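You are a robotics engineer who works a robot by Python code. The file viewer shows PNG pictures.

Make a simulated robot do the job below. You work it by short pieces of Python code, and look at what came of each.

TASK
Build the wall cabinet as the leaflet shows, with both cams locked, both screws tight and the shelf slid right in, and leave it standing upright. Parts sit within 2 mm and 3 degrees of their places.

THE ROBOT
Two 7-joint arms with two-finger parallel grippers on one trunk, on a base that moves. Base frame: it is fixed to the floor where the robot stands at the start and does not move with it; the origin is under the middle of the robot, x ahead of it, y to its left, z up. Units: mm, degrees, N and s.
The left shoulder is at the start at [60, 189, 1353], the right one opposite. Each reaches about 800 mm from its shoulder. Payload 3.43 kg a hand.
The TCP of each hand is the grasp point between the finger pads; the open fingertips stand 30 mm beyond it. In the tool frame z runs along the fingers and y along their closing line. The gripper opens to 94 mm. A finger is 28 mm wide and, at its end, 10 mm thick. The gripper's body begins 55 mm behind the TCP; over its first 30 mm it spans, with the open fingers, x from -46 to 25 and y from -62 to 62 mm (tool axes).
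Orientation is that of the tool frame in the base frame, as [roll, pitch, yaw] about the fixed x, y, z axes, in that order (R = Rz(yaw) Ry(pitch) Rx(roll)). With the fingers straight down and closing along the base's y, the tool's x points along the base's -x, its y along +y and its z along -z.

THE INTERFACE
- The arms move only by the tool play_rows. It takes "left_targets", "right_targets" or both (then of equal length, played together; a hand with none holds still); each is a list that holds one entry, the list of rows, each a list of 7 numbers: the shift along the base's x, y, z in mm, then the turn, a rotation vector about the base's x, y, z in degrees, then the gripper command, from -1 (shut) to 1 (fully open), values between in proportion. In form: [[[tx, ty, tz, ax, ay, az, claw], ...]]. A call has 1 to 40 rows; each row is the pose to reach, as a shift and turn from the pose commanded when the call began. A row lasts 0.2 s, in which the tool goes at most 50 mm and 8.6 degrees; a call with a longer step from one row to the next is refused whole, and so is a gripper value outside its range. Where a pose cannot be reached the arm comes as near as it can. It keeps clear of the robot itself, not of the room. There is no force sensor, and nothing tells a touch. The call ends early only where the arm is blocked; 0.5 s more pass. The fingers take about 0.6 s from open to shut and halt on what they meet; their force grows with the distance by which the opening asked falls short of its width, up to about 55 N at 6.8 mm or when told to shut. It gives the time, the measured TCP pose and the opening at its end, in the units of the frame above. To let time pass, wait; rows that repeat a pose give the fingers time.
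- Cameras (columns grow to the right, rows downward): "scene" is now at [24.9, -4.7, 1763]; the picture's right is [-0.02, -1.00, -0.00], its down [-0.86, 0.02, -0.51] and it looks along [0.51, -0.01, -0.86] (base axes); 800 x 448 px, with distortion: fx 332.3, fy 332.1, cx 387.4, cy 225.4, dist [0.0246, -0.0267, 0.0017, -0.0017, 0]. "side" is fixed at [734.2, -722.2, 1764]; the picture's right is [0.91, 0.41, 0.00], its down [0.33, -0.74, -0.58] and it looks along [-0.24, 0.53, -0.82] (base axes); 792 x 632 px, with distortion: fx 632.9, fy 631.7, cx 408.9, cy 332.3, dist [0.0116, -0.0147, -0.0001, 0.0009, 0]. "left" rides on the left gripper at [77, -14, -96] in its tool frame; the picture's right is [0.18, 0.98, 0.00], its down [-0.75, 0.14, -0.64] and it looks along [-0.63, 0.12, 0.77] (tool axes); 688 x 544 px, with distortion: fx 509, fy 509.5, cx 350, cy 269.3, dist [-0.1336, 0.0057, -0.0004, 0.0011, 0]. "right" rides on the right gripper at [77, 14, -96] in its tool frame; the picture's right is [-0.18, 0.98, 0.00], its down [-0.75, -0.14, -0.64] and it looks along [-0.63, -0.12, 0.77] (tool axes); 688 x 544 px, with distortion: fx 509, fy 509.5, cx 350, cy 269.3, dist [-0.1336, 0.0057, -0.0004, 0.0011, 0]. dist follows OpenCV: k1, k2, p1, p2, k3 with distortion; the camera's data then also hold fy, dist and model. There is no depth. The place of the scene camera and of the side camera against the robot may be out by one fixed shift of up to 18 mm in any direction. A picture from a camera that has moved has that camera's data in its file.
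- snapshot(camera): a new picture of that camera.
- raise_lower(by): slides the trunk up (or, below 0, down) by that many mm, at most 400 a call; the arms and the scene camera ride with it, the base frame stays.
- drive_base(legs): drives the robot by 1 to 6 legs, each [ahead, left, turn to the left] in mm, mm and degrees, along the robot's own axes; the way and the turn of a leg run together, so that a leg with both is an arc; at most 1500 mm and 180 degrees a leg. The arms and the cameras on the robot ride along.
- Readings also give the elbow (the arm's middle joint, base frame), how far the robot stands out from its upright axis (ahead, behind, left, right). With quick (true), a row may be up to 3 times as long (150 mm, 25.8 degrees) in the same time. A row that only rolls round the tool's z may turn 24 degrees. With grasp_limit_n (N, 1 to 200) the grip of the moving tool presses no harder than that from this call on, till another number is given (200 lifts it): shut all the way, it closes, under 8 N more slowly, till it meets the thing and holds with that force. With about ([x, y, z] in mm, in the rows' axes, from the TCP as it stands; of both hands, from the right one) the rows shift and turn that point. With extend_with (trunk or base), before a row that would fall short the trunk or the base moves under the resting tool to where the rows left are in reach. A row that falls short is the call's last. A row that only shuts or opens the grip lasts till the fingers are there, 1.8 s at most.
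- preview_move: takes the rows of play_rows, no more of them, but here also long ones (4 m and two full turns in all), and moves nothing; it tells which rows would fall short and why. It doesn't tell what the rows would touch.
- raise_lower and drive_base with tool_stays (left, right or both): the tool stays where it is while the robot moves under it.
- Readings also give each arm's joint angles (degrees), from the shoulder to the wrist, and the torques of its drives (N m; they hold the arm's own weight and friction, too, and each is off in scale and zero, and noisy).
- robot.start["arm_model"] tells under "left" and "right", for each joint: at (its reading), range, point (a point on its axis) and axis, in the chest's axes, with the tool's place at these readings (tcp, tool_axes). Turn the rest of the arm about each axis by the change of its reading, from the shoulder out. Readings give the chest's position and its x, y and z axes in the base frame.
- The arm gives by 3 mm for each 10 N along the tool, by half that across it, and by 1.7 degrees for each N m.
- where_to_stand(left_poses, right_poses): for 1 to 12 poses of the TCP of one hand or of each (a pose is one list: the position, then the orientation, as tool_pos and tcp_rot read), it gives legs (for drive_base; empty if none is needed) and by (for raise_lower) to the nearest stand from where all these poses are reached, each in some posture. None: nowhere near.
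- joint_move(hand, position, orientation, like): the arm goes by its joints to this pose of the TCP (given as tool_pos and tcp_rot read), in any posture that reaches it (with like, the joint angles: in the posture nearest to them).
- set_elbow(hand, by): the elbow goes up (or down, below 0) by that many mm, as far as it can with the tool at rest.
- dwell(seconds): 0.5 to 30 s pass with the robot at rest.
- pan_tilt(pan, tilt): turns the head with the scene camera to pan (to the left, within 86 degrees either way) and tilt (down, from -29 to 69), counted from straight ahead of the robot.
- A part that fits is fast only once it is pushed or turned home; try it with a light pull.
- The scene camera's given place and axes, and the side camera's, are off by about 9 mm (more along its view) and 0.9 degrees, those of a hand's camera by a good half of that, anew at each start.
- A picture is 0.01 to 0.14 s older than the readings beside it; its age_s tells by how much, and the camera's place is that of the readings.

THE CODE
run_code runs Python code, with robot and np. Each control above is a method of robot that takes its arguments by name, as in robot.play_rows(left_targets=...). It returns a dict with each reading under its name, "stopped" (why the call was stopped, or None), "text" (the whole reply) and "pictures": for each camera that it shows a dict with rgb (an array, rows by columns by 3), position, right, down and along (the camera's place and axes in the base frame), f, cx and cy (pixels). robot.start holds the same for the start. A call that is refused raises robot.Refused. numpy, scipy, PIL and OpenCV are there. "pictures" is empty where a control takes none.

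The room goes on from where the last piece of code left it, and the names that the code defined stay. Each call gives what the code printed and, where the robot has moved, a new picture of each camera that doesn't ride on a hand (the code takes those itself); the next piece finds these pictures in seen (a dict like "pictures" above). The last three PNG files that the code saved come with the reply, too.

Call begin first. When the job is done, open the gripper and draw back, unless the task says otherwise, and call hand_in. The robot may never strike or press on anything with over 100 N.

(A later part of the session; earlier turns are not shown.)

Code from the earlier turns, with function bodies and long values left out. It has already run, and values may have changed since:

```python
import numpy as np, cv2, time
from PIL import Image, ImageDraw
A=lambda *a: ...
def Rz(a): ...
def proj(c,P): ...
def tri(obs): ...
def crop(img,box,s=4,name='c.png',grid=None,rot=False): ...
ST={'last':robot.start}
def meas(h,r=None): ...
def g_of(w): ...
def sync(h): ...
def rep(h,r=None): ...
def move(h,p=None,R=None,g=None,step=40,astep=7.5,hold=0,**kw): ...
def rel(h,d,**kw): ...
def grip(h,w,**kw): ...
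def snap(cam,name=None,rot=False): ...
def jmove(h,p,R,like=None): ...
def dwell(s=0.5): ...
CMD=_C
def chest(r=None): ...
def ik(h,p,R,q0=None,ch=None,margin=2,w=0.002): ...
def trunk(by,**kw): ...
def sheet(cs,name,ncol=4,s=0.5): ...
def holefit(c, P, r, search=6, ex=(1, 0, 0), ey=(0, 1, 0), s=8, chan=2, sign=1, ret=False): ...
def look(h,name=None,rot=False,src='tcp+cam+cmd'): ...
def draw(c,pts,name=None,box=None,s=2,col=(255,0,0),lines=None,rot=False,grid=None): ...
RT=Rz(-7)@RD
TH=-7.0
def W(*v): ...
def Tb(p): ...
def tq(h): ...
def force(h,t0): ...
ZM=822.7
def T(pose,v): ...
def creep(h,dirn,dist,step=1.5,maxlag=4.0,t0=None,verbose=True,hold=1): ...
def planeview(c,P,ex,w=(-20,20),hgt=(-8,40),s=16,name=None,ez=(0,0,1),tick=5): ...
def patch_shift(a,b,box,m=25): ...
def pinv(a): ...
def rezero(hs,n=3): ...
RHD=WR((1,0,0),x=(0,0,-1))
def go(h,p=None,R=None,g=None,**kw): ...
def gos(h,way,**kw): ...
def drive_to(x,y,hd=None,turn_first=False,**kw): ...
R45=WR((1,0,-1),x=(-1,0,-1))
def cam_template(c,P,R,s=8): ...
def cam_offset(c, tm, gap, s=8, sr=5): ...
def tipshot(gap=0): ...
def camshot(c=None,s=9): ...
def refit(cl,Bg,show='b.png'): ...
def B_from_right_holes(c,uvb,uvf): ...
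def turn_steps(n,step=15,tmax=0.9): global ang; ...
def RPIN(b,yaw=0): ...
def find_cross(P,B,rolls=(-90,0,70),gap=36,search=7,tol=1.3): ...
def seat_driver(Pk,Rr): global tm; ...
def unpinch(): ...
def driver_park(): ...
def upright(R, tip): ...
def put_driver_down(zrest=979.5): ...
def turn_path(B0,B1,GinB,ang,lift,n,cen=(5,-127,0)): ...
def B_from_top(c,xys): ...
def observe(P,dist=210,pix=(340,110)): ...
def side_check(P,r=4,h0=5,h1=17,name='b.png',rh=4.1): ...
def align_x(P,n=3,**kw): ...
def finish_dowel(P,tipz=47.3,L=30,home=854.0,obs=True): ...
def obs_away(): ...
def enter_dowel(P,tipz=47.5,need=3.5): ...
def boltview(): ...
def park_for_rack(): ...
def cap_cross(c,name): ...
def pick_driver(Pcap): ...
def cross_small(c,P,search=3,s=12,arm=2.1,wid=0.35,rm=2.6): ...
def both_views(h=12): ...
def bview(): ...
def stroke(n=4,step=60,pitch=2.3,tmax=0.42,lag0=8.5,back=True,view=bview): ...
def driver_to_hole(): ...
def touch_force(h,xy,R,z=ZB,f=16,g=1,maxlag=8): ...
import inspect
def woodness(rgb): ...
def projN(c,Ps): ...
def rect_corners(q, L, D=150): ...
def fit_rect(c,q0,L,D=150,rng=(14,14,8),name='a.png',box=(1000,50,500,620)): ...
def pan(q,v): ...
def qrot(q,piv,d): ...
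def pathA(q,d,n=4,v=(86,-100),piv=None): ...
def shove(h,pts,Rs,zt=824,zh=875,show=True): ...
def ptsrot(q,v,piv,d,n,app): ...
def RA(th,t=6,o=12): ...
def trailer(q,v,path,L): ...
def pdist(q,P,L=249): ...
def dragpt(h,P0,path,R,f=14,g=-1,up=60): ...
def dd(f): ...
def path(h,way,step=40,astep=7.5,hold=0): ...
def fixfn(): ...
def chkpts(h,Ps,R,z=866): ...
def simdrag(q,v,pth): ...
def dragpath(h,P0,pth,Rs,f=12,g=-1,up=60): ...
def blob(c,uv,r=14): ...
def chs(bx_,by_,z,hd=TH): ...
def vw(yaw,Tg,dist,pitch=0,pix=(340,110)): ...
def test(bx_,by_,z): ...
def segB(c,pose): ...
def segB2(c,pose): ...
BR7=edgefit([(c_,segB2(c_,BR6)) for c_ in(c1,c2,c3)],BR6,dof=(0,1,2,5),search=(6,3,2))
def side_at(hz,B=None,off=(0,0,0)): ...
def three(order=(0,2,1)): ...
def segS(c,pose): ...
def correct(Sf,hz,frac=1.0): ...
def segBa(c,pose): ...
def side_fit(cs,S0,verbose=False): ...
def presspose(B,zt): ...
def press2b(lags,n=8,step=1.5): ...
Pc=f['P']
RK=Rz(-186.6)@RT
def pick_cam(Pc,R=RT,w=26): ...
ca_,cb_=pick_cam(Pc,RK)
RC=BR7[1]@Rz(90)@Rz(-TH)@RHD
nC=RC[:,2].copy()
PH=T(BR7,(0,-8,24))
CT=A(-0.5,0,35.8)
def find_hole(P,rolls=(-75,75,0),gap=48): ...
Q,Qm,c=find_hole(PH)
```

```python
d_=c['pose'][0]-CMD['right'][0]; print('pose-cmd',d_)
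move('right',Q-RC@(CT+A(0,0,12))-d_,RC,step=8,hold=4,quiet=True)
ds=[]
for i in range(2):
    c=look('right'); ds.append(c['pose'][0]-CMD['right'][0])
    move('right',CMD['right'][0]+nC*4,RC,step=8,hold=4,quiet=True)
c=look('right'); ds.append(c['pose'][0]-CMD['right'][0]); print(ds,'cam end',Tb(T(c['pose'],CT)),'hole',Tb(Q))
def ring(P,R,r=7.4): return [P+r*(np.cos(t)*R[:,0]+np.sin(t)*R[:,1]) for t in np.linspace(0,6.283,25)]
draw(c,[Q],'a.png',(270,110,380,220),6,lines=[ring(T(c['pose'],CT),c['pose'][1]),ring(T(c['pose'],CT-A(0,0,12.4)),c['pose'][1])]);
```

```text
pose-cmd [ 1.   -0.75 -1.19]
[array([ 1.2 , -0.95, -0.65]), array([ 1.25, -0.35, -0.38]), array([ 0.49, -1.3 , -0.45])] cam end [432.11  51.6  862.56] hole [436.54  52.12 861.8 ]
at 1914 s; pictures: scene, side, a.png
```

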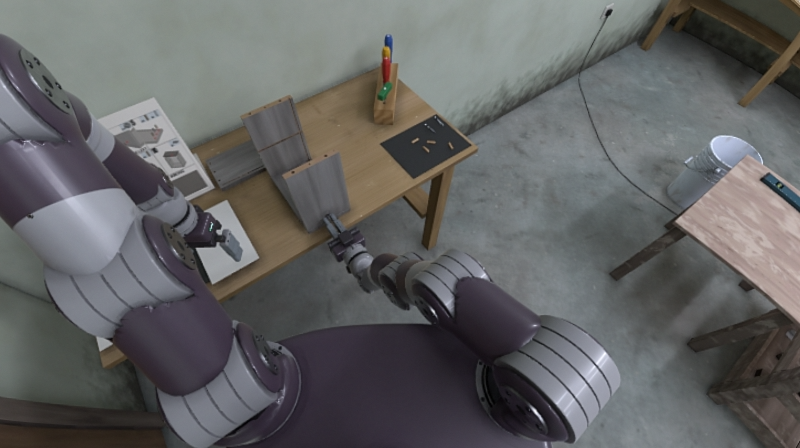

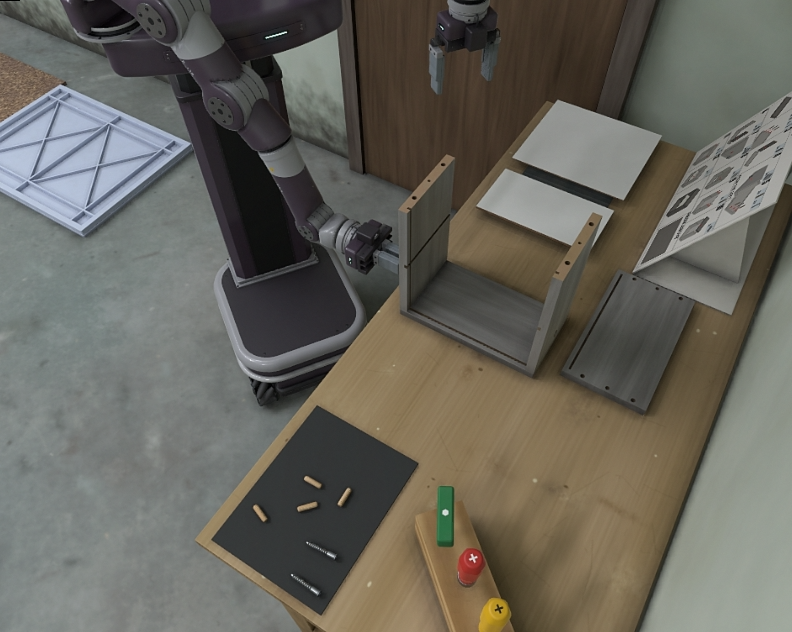

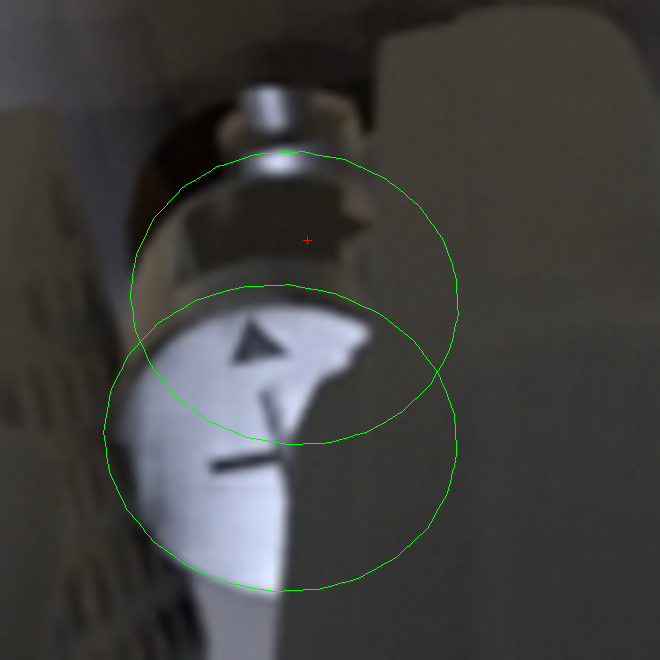

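```python
CT=A(-1.2,0,35.8)
rel('right',A(0,0,-1.3),hold=4,quiet=True); c=look('right'); print('cam end',Tb(T(c['pose'],CT)))
im=draw(c,[],None,(280,100,370,220),6,lines=[ring(Q,RC,7.5),ring(T(c['pose'],CT-A(0,0,12.4)),c['pose'][1],7.2)])
g_=np.clip((np.array(crop(c,(280,100,370,220),6,None)).astype(float)/255)**0.55*255,0,255).astype(np.uint8)
Image.fromarray(np.hstack([np.array(im),g_])).save('a.png')
```

```text
cam end [432.26  51.9  862.5 ]
at 1916 s; pictures: scene, side, a.png
```

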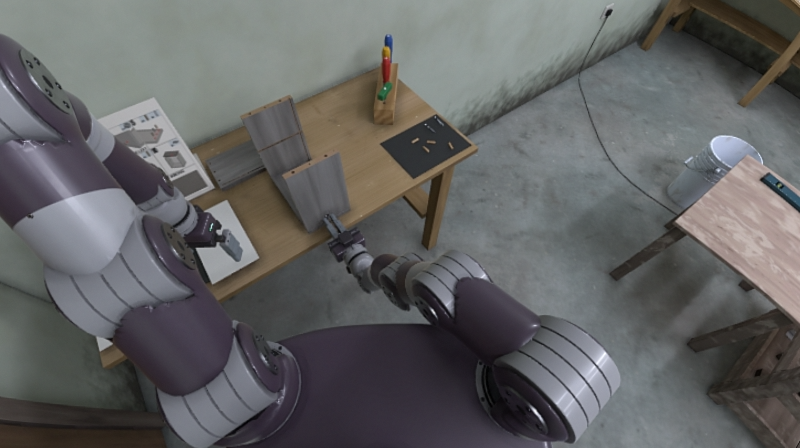

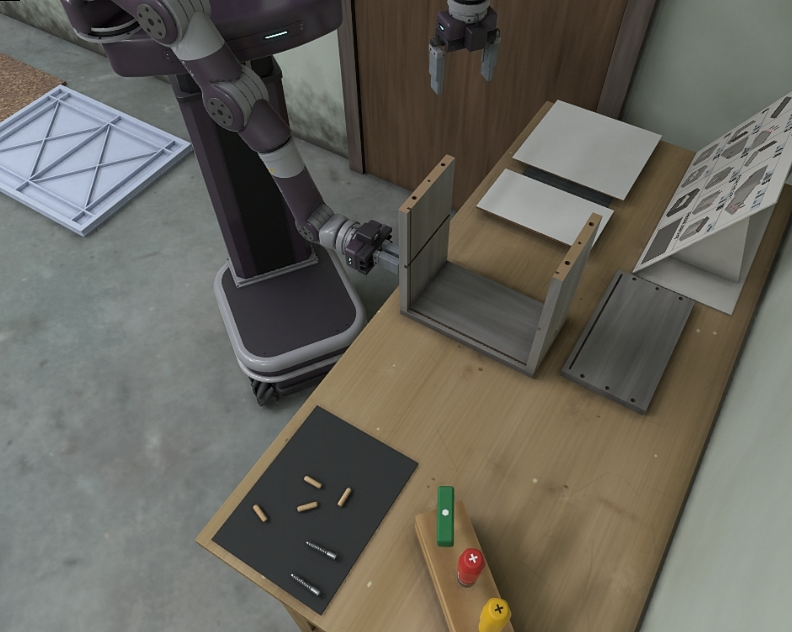

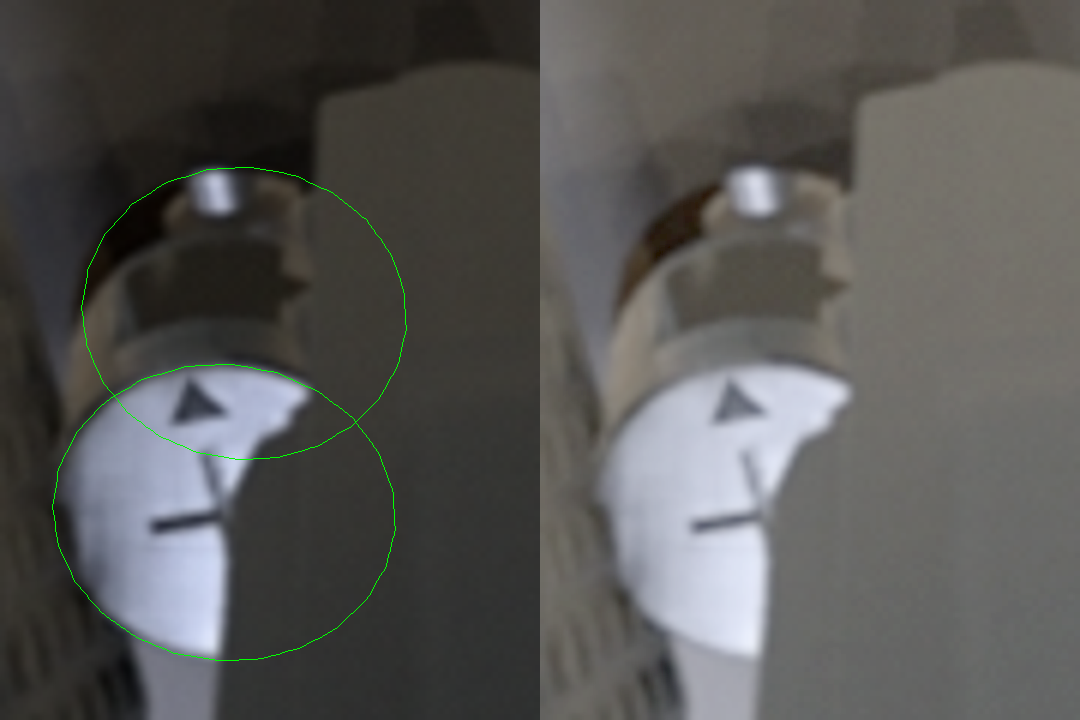

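```python
rel('right',A(0,0,-0.6),hold=2,quiet=True); tR=tq('right'); c0_=snap('side')
log=creep('right',nC,9,step=1.5,maxlag=2.5,t0=tR)
c=look('right'); print('cam end',Tb(T(c['pose'],CT)))
im=draw(c,[],None,(280,100,370,220),6,lines=[ring(Q,RC,7.5)])
g_=np.clip((np.array(crop(c,(280,100,370,220),6,None)).astype(float)/255)**0.55*255,0,255).astype(np.uint8)
Image.fromarray(np.hstack([np.array(im),g_])).save('a.png')
```

```text
1.5 lag -0.5 e [ 0.46 -0.49 -0.75] F [ 0. -0. -0.] p [400.4   3.4 860.3] w 12.4
3.0 lag 1.1 e [-1.14 -0.3  -1.15] F [-0. -0.  0.] p [400.3   3.4 859.9] w 12.4
4.5 lag 1.4 e [-1.37  0.29 -1.42] F [-2.  1.  0.] p [401.8   4.6 858.6] w 12.4
6.0 lag 2.8 e [-2.71  0.49 -1.06] F [-1.  0.  1.] p [401.9   4.6 859. ] w 12.4
cam end [435.63  52.87 861.11]
at 1919 s; pictures: scene, side, a.png
```

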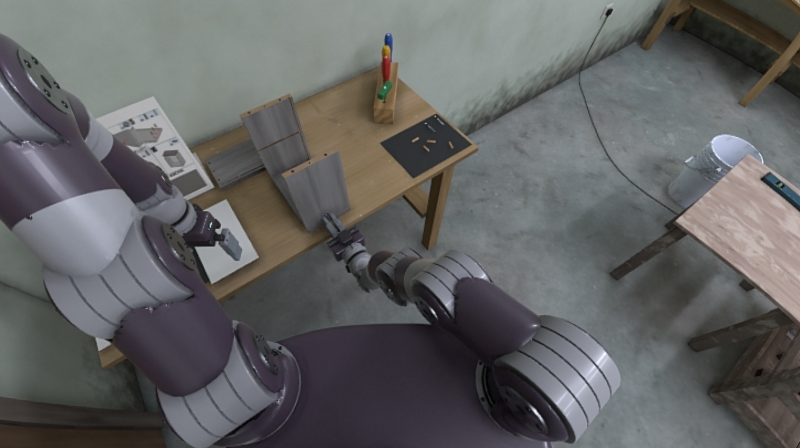

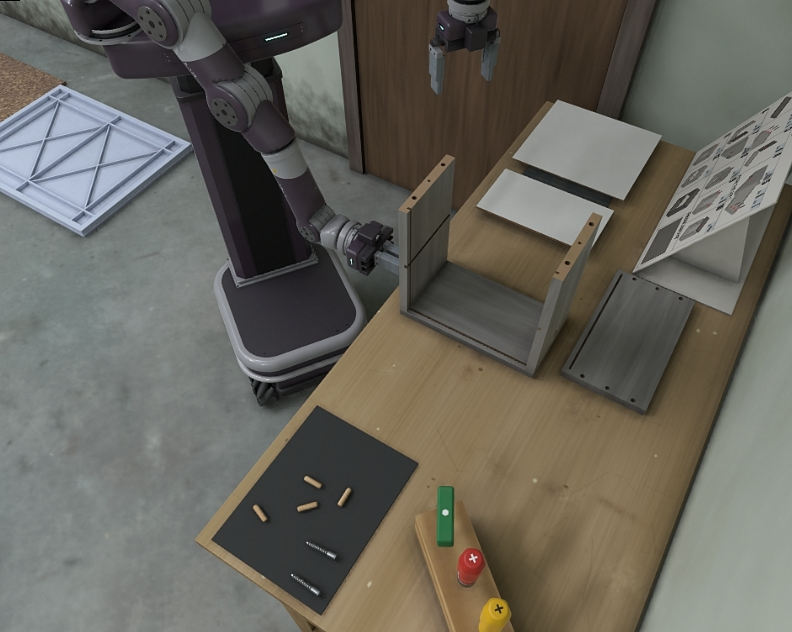

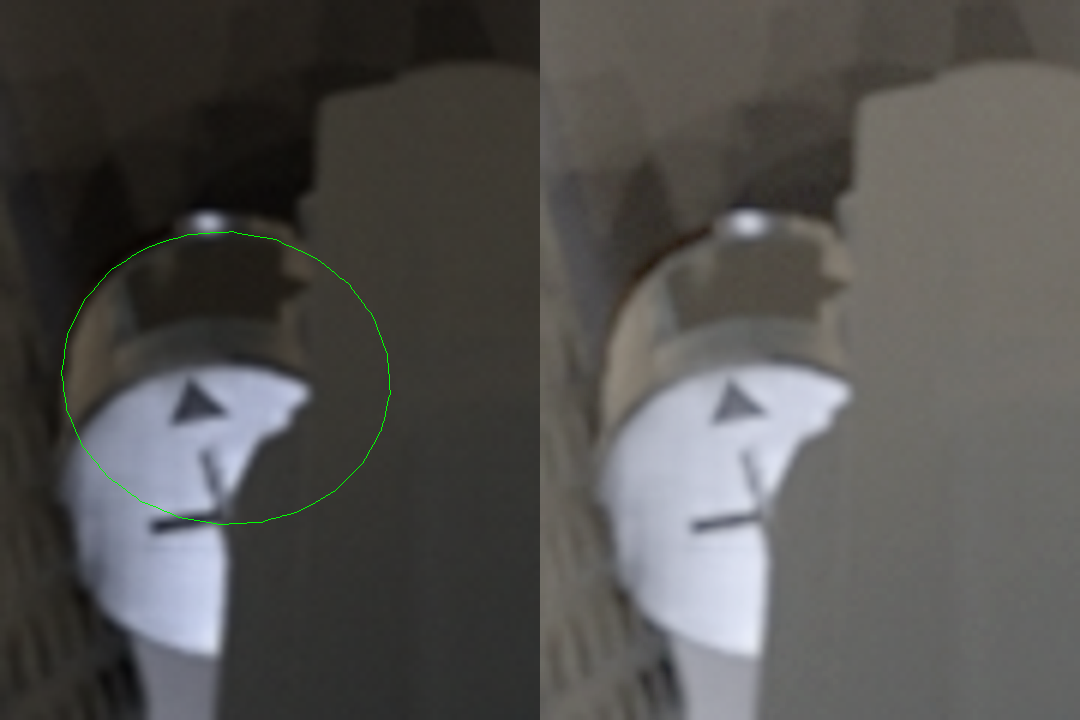

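```python
def camimg():
    c=look('right'); return np.clip((np.array(crop(c,(280,100,370,220),4,None)).astype(float)/255)**0.55*255,0,255).astype(np.uint8)
rel('right',W(0,-0.4,-0.4),hold=2,quiet=True); vs=[camimg()]
for i in range(3):
    creep('right',nC,1.5,step=1.5,maxlag=9,t0=tR,hold=2); vs.append(camimg())
sheet(vs,'a.png',4,1.0)
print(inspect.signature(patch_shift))
```

```text
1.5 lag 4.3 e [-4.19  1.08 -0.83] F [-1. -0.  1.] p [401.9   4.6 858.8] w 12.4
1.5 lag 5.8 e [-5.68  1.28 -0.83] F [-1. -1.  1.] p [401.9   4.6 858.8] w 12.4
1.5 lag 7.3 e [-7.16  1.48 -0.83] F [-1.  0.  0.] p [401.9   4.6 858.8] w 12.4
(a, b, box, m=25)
at 1921 s; pictures: scene, side, a.png
```

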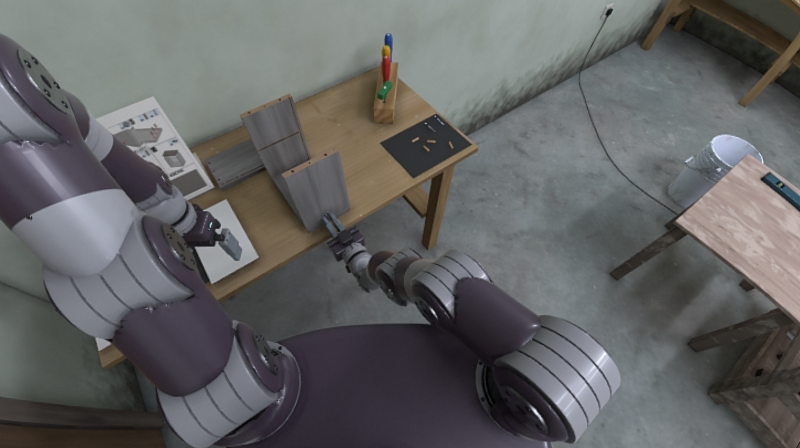

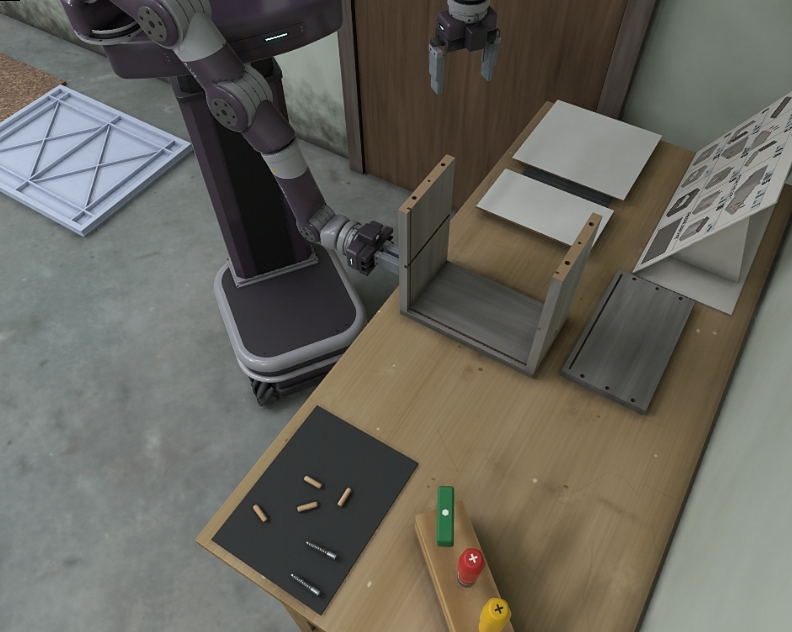

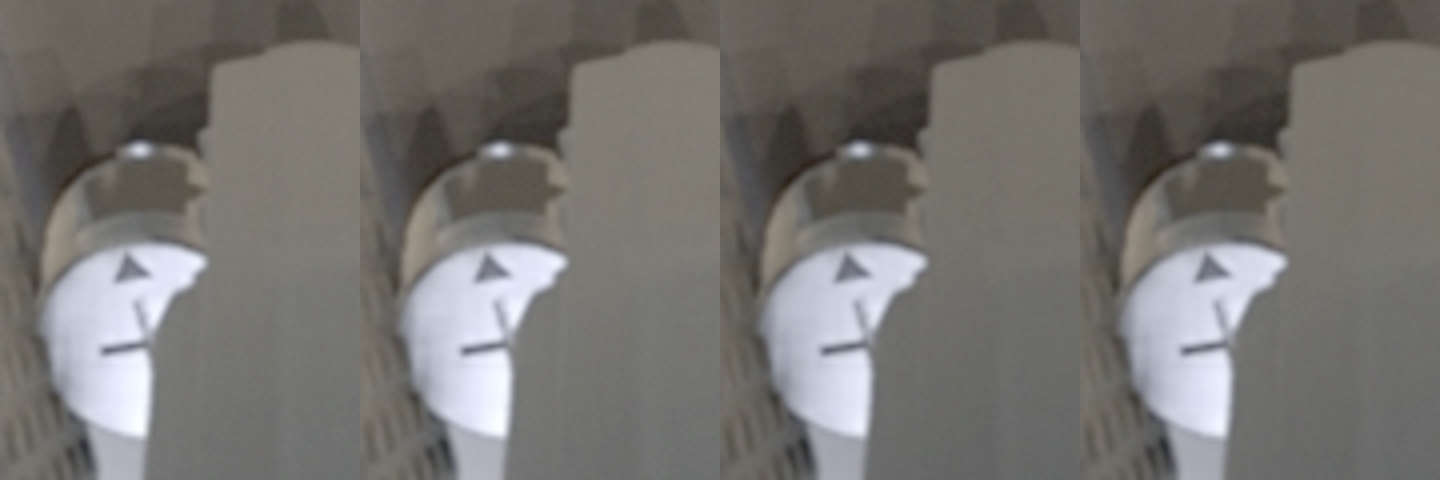

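```python
rep('right'); print(ST['last']['text'][-900:])
sync('right'); CMD['right'][2]=-1
rel('right',-nC*30,step=6,hold=3)
```

```text
right pos [401.9   4.6 858.8] rpy [83.6 89.7 76.1] w 12.4 | dpos [-7.66  1.82 -1.38] drot [ 0.29 -0.07  0.16] | J [-39. 107.  24.  29.   5. -70.  -1.] t 1921.3 
time: 1921.3
left_tool_pos: [390.9, 285.5, 1096.9]
left_tcp_rot: [180.0, -0.1, 138.3]
left_grip_width: 93.4
left_joint angles: [33.6, 36.5, -15.3, 137.4, -0.1, 21.4, -33.3]
left_joint torques: [-0.67, -15.95, -8.69, -3.06, 0.01, 0.16, -0.09]
left_elbow: [259.3, 302.9, 1543.0]
right_tool_pos: [401.9, 4.6, 858.8]
right_tcp_rot: [83.6, 89.7, 76.1]
right_grip_width: 12.4
right_joint angles: [-38.9, 106.7, 24.3, 29.2, 4.8, -70.4, -1.3]
right_joint torques: [-0.21, -13.89, -8.31, -3.19, 0.08, -1.23, -0.03]
right_elbow: [71.2, 35.6, 1104.6]
right joints allow a turn about the tool's z of: [0.0, -170.0]
trunk travel left (down, up): [-854.0, 136.0]
robot x, y, heading: [-91.2, 231.1, -41.8]
stands out: [555.0, 251.0, 427.0, 279.0]
chest position: [-91.9, 231.2, 1279.3]
chest axes: [[0.7444, -0.6678, -0.0015], [0.6678, 0.7444, -0.0015], [0.0021, 0.0001, 1.0]]
head pan, tilt: [-1.2, 59.5]
right pos [373.8   7.7 859.5] rpy [81.7 89.8 74.1] w 12.4 | dpos [ 1.63 -0.9   0.7 ] drot [-0.1   0.02 -0.1 ] | J [-39. 101.  32.  34.   5. -77.  -1.] t 1923.0
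at 1923 s; pictures: scene, side
```

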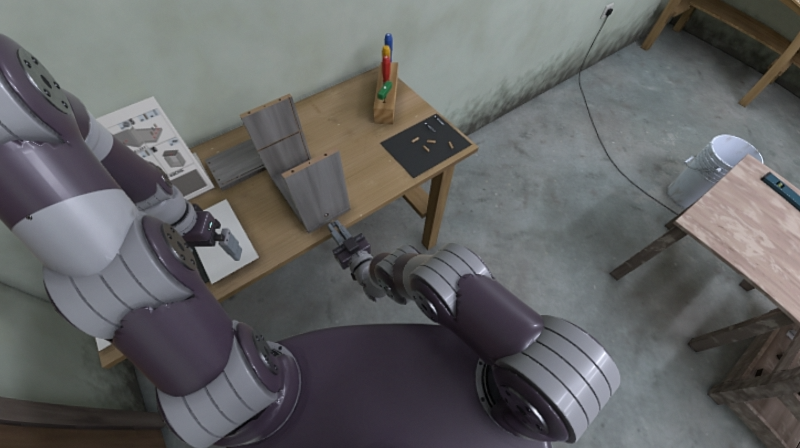

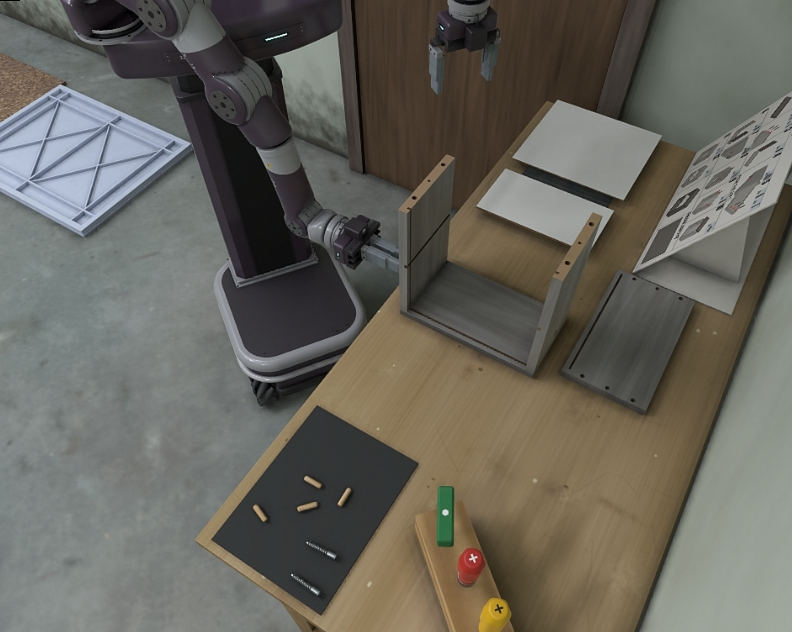

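```python
rel('right',-nC*25+A(0,0,60),step=20,quiet=True)
trunk(-60); dwell(0.8); sync('left'); sync('right'); CMD['right'][2]=-1
print(ik('right',Q-RC@A(0,0,22),RC))
rezero(['right'])
Q,Qm,c=find_hole(Q)
d_=c['pose'][0]-CMD['right'][0]; print('pose-cmd',d_)
move('right',Q-RC@(CT+A(0,0,12))-d_,RC,step=8,hold=4,quiet=True)
move('right',CMD['right'][0]+nC*8,RC,step=4,hold=4); c=look('right'); print('cam end',Tb(T(c['pose'],CT)),'hole',Tb(Q))
im=draw(c,[],None,(280,100,370,220),6,lines=[ring(Q,RC,7.5),ring(T(c['pose'],CT-A(0,0,12.4)),c['pose'][1],7.2)])
g_=np.clip((np.array(crop(c,(280,100,370,220),6,None)).astype(float)/255)**0.55*255,0,255).astype(np.uint8)
Image.fromarray(np.hstack([np.array(im),g_])).save('a.png')
```

```text
chest [-90.6, 230.8, 1224.0] None []
(array([-38.43,  90.04,  32.36,  40.29,   4.38, -72.84,  -1.16]), 5.084521668305332e-05)
right rezero [-1.43  0.53 -0.1 ] [0.81 0.33 0.78] [ 0.03 -0.01 -0.1 ]
-75 [436.54  51.56 861.35] 7.34 0.16
75 [436.53  51.16 861.46] 7.29 0.05
0 [436.53  51.26 861.86] 7.3 0.23
hole [435.87  51.38 861.43] [0.21, 0.06, 0.18] mean on plane [436.54  51.32 861.56]
pose-cmd [ 0.93 -0.07 -0.21]
right pos [399.4   4.  861.4] rpy [-157.4   89.9 -165. ] w 12.4 | dpos [0.9  0.75 0.96] drot [-0.03  0.1   0.06] | J [-39.  87.  37.  42.   5. -76.  -1.] t 1943.3 
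cam end [431.97  51.34 861.77] hole [435.87  51.38 861.43]
at 1943 s; pictures: scene, side, a.png
```

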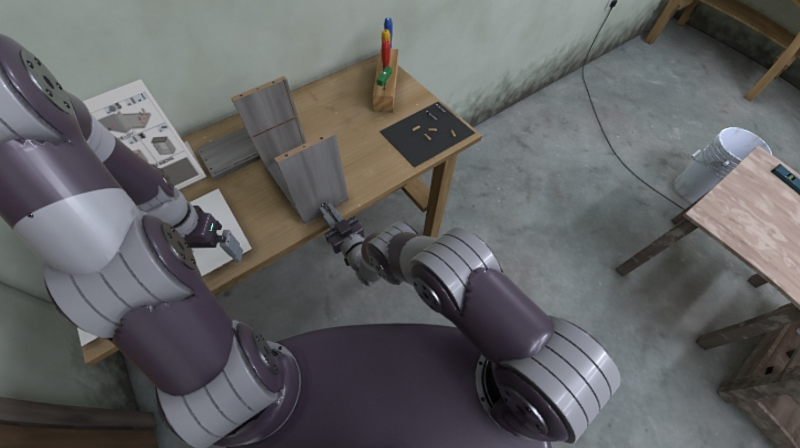

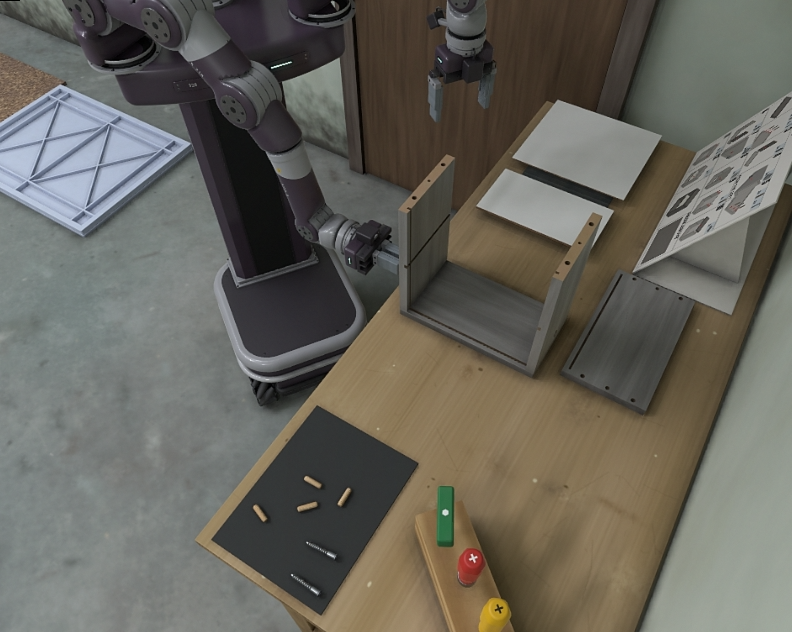

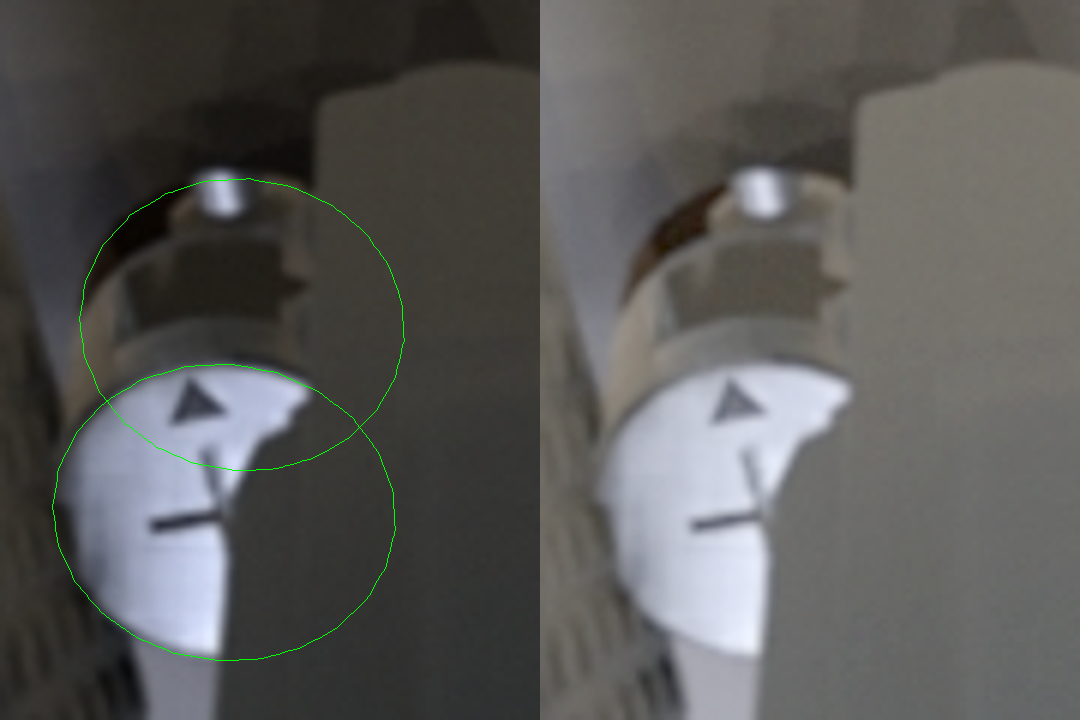

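```python
rel('right',W(0,0,-0.7),hold=2,quiet=True); vs=[]; tR=tq('right'); c0_=snap('side')
for i in range(6):
    log=creep('right',nC,1.5,step=1.5,maxlag=9,t0=tR,hold=2); vs.append(camimg())
    if log[-1][1]>2.5: break
sheet(vs,'a.png',3,1.0); print(patch_shift(c0_['rgb'],snap('side')['rgb'],(520,330,560,385)) if False else '')
```

```text
1.5 lag -0.6 e [0.7  0.7  0.51] F [ 0. -0. -1.] p [400.1   3.9 859.6] w 12.4
1.5 lag -0.8 e [ 0.8   0.08 -0.09] F [-1. -0. -0.] p [401.1   3.  860.2] w 12.4
1.5 lag -2.0 e [ 2.06  0.17 -0.42] F [ 1.  0. -1.] p [405.1   3.1 859.3] w 12.4
1.5 lag -0.9 e [ 0.98  0.45 -0.33] F [ 1. -0. -1.] p [405.3   3.2 859.2] w 12.4
1.5 lag -0.0 e [ 0.01 -0.11 -0.51] F [-3.  0. -1.] p [405.8   2.2 859.2] w 12.4
1.5 lag 0.3 e [-0.25  0.45 -0.5 ] F [-6. -0.  1.] p [407.4   2.5 859.5] w 12.4
at 1948 s; pictures: scene, side, a.png
```

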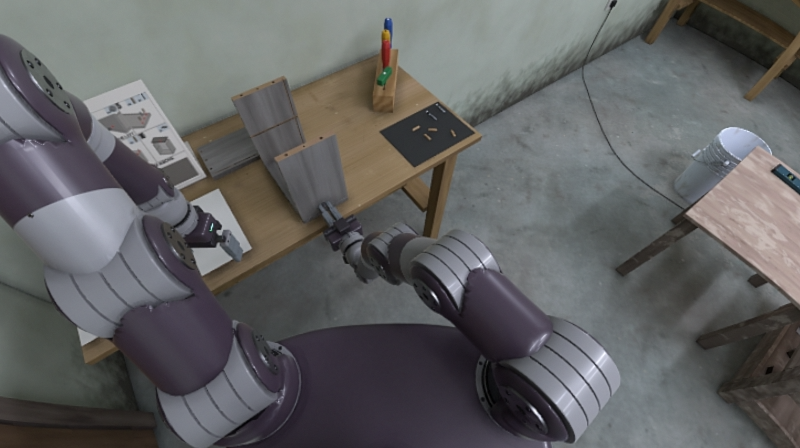

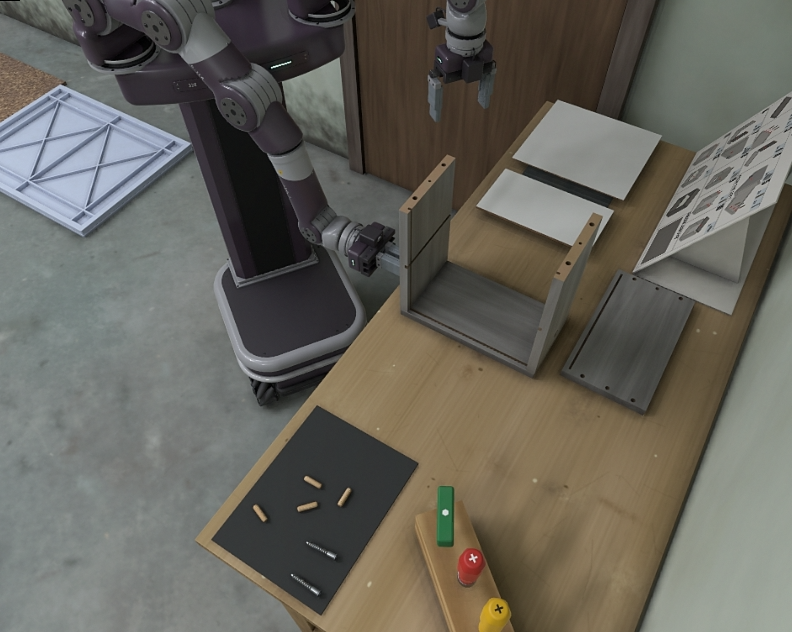

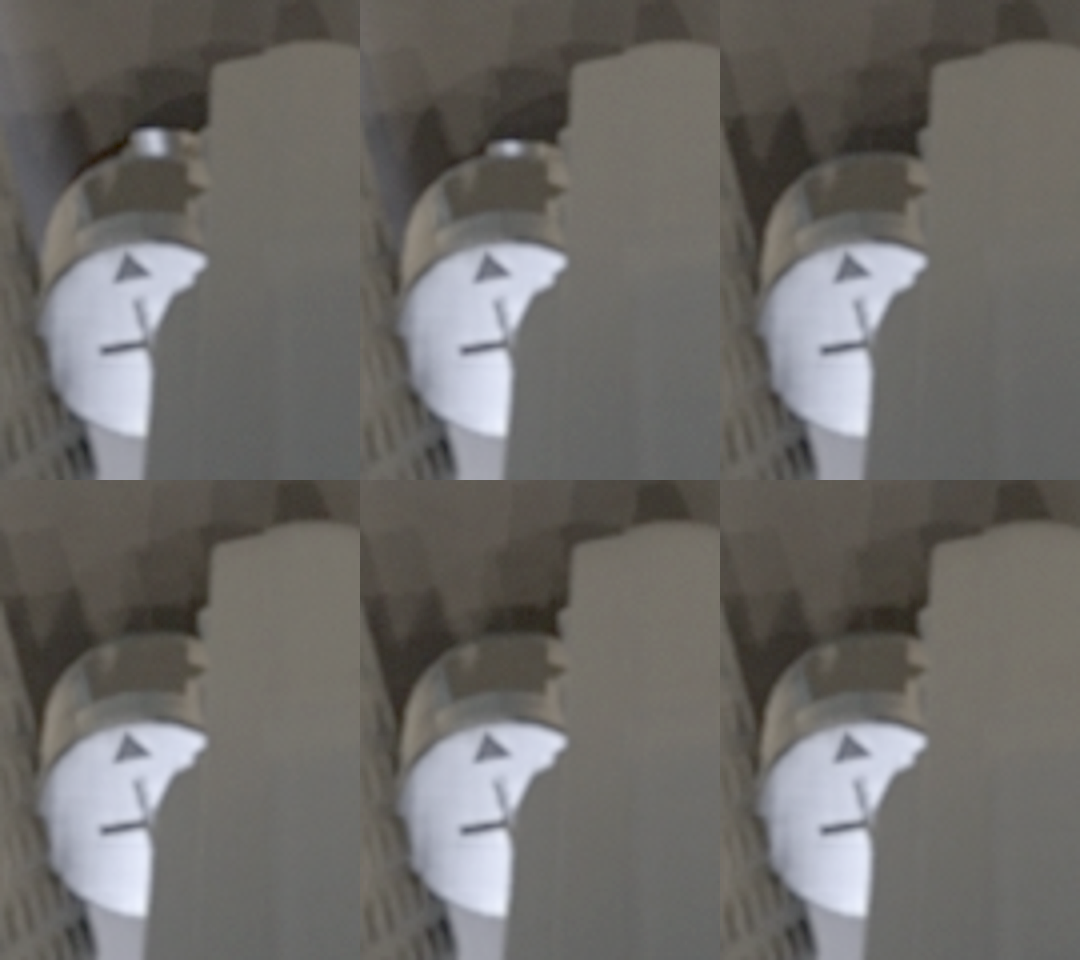

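```python
p0=CMD['right'][0].copy()-nC*0.3; vs=[]
ey_=RC[:,1]; ez_=A(0,0,1)
for k,(dy,dz) in enumerate([(0,0.6),(0,1.1),(-0.7,0.7),(-0.9,0),(0.7,0.7),(0.9,0)]):
    move('right',p0+ey_*dy+ez_*dz,hold=2,quiet=True); F=force('right',tR); print((dy,dz),Tb(meas('right')[0]).round(1),F.round(1)); vs.append(camimg())
    if F@nC>-2: break
sheet(vs,'a.png',3,1.0)
```

```text
(0, 0.6) [404.1  52.2 859.6] [-3.7  0.3 -0.9]
(0, 1.1) [404.1  52.2 859.7] [-3.3 -0.  -1. ]
(-0.7, 0.7) [404.1  51.2 860.6] [ 1.3 -0.3 -1.6]
at 1950 s; pictures: scene, side, a.png
```

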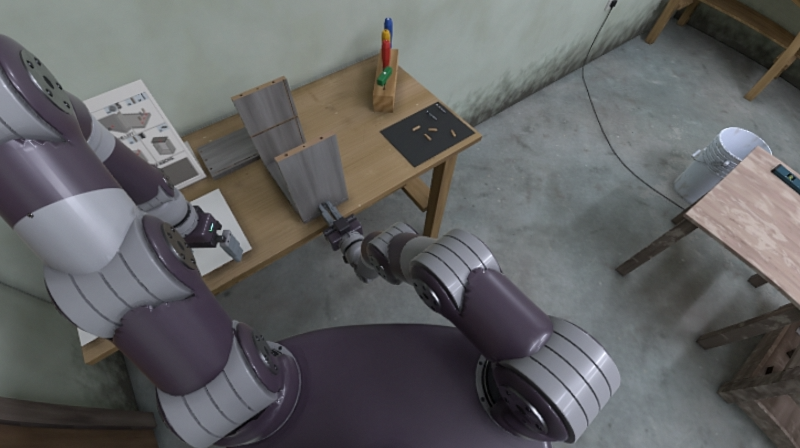

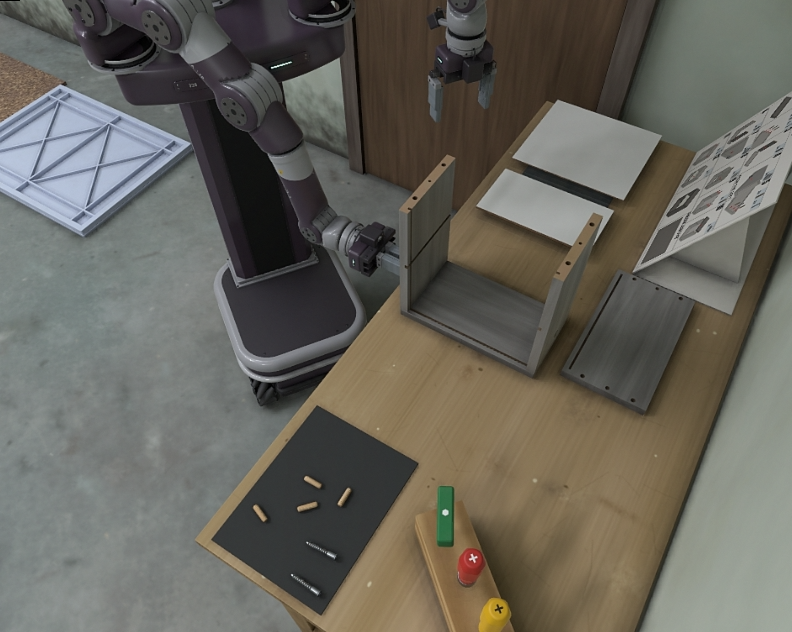

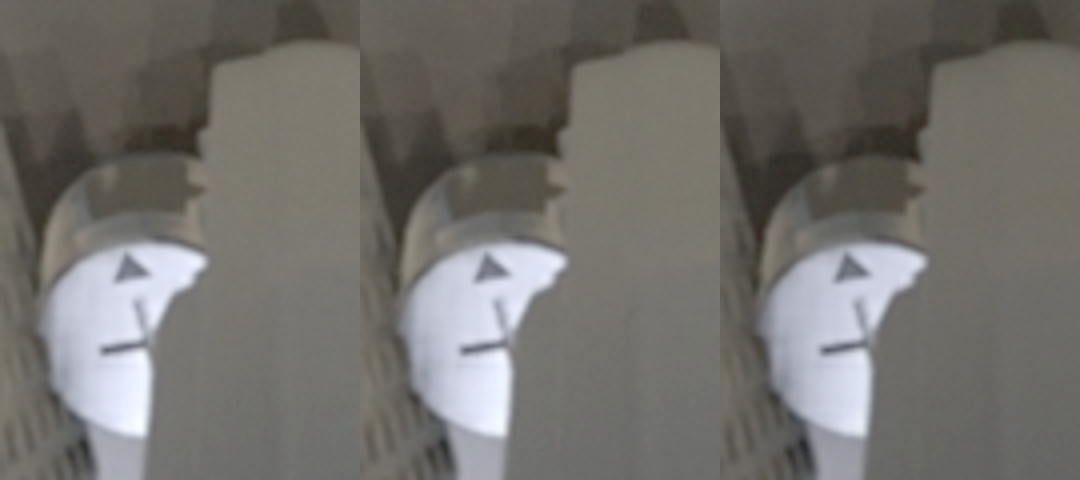

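```python
vs=[]
for i in range(5):
    log=creep('right',nC,1.3,step=1.3,maxlag=9,t0=tR,hold=2); vs.append(camimg())
    if force('right',tR)@nC<-3: break
sheet(vs,'a.png',3,1.0)
```

```text
1.3 lag -0.6 e [0.68 0.37 0.03] F [-1.  2.  2.] p [409.    2.  860.1] w 12.4
1.3 lag -0.2 e [ 0.16 -0.38  0.95] F [-3.  2.  4.] p [408.9   0.8 862.2] w 12.4
at 1952 s; pictures: scene, side, a.png
```

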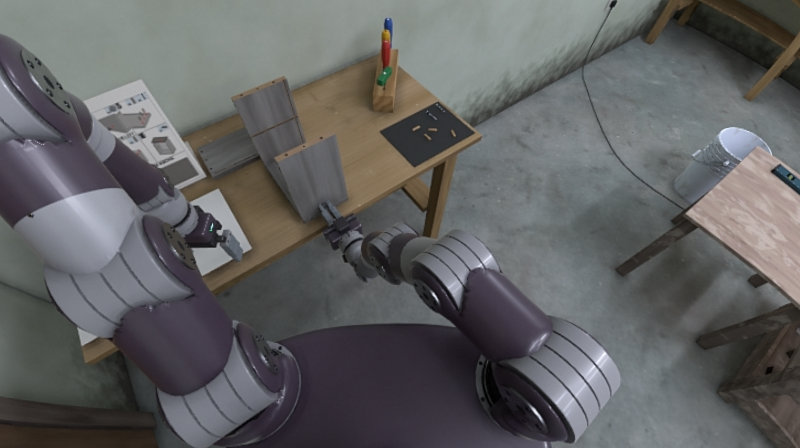

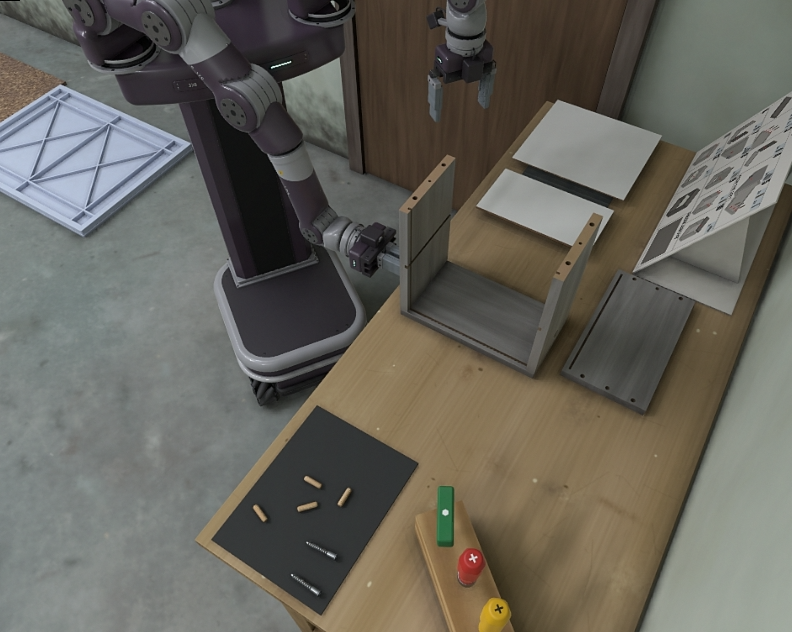

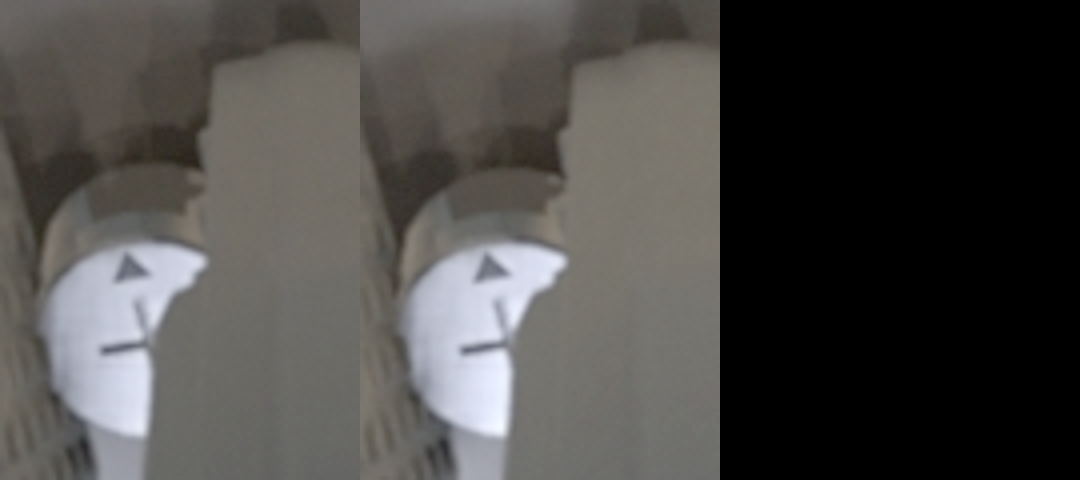

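```python
vs=[]
for i in range(5):
    F=force('right',tR); lat=F-nC*(F@nC); 
    rel('right',np.clip(lat*0.17,-0.7,0.7)+nC*(0.9 if F@nC>-4 else 0),hold=2,quiet=True); F=force('right',tR)
    print(Tb(meas('right')[0]).round(1),F.round(1)); vs.append(camimg())
    if F@nC<-5: break
sheet(vs,'a.png',3,1.0)
```

```text
[407.6  51.6 860.3] [ 0.2  1.9 -0.4]
[407.5  51.7 860.3] [-3.3  1.   0.8]
[409.1  51.8 861.7] [-4.7  1.4  1.5]
[409.1  51.8 861.7] [-5.6  1.6  2.2]
at 1955 s; pictures: scene, side, a.png
```

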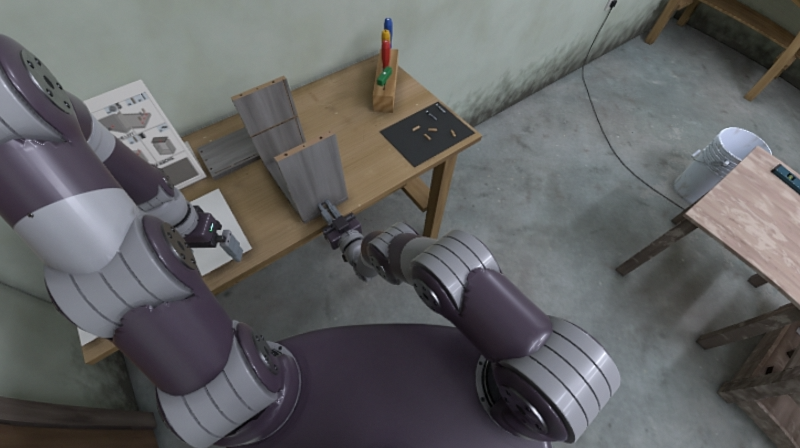

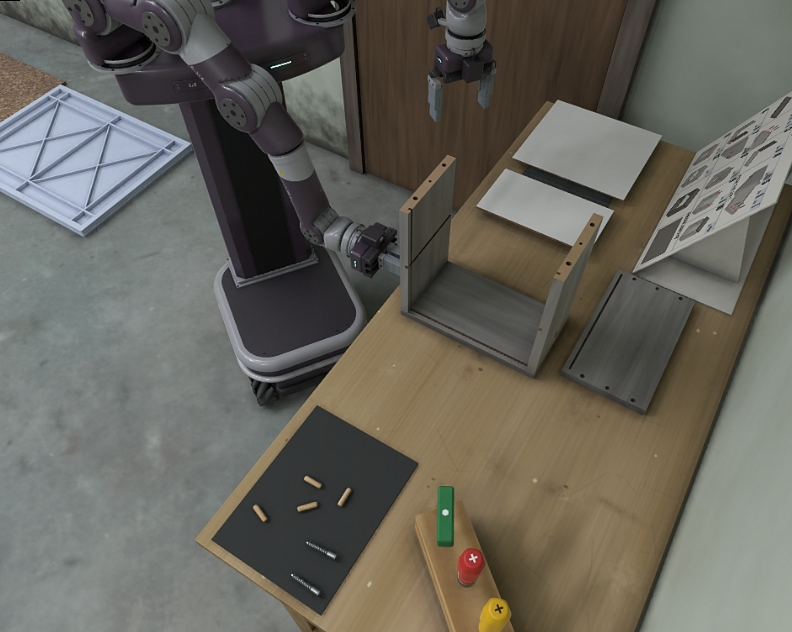

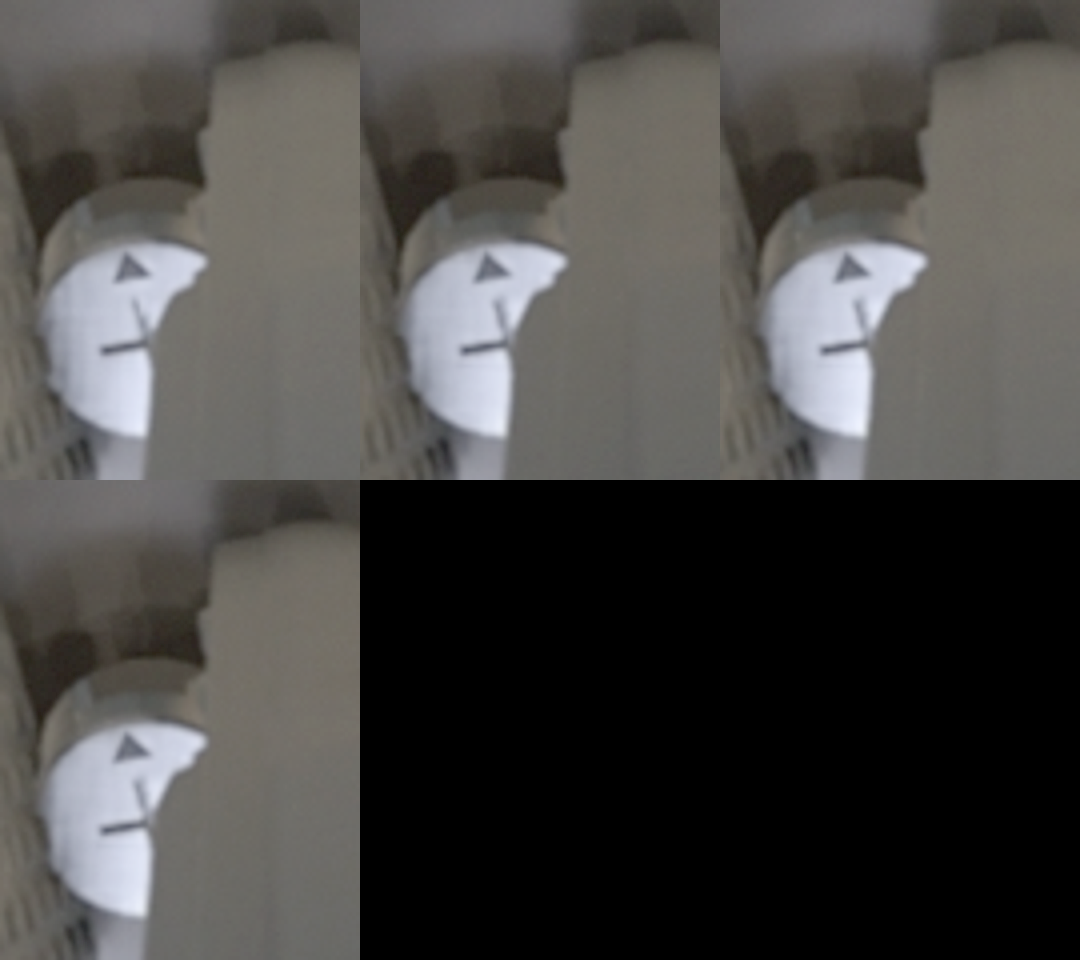

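```python
rel('right',-nC*1.0,hold=1,quiet=True)
jmove('left',W(390,380,1040),RPIN(35,0),like=(64,50,17,92,-129,-66,-161))
RP=RPIN(15,-0.7); PP=W(448.8,79,906)
print(ik('left',PP,RP))
gos('left',[(PP-RP[:,2]*130+A(0,0,25),RP,1),(PP-RP[:,2]*100,RP,g_of(50))],step=25,hold=3)
cl=look('left','a.png')
planeview(cl,W(448.8,121,906),W(-1,0,0),(-25,25),(-10,60),10,'b.png');
```

```text
left pos [ 432.7  329.  1040.6] rpy [-179.8  -55.   -96.8] w 93.4 | dpos [-0.7  -0.64  0.6 ] drot [-0.01 -0.11  0.36] | J [  66.   54.  -10.  111. -131.  -69. -158.] t 1958.4 
(array([  26.  ,   85.71,   -6.02,   86.9 ,  -85.6 ,  -73.35, -166.26]), 9.688129042075163e-05)
left pos [468.4 119.7 933.6] rpy [-179.9  -75.2  -97.7] w 50.5 | dpos [0.38 0.26 1.72] drot [-0.2  0.   0.1] | J [  40.   80.   -3.   90.  -99.  -77. -166.] t 1961.5
at 1961 s; pictures: scene, side, a.png, b.png
```

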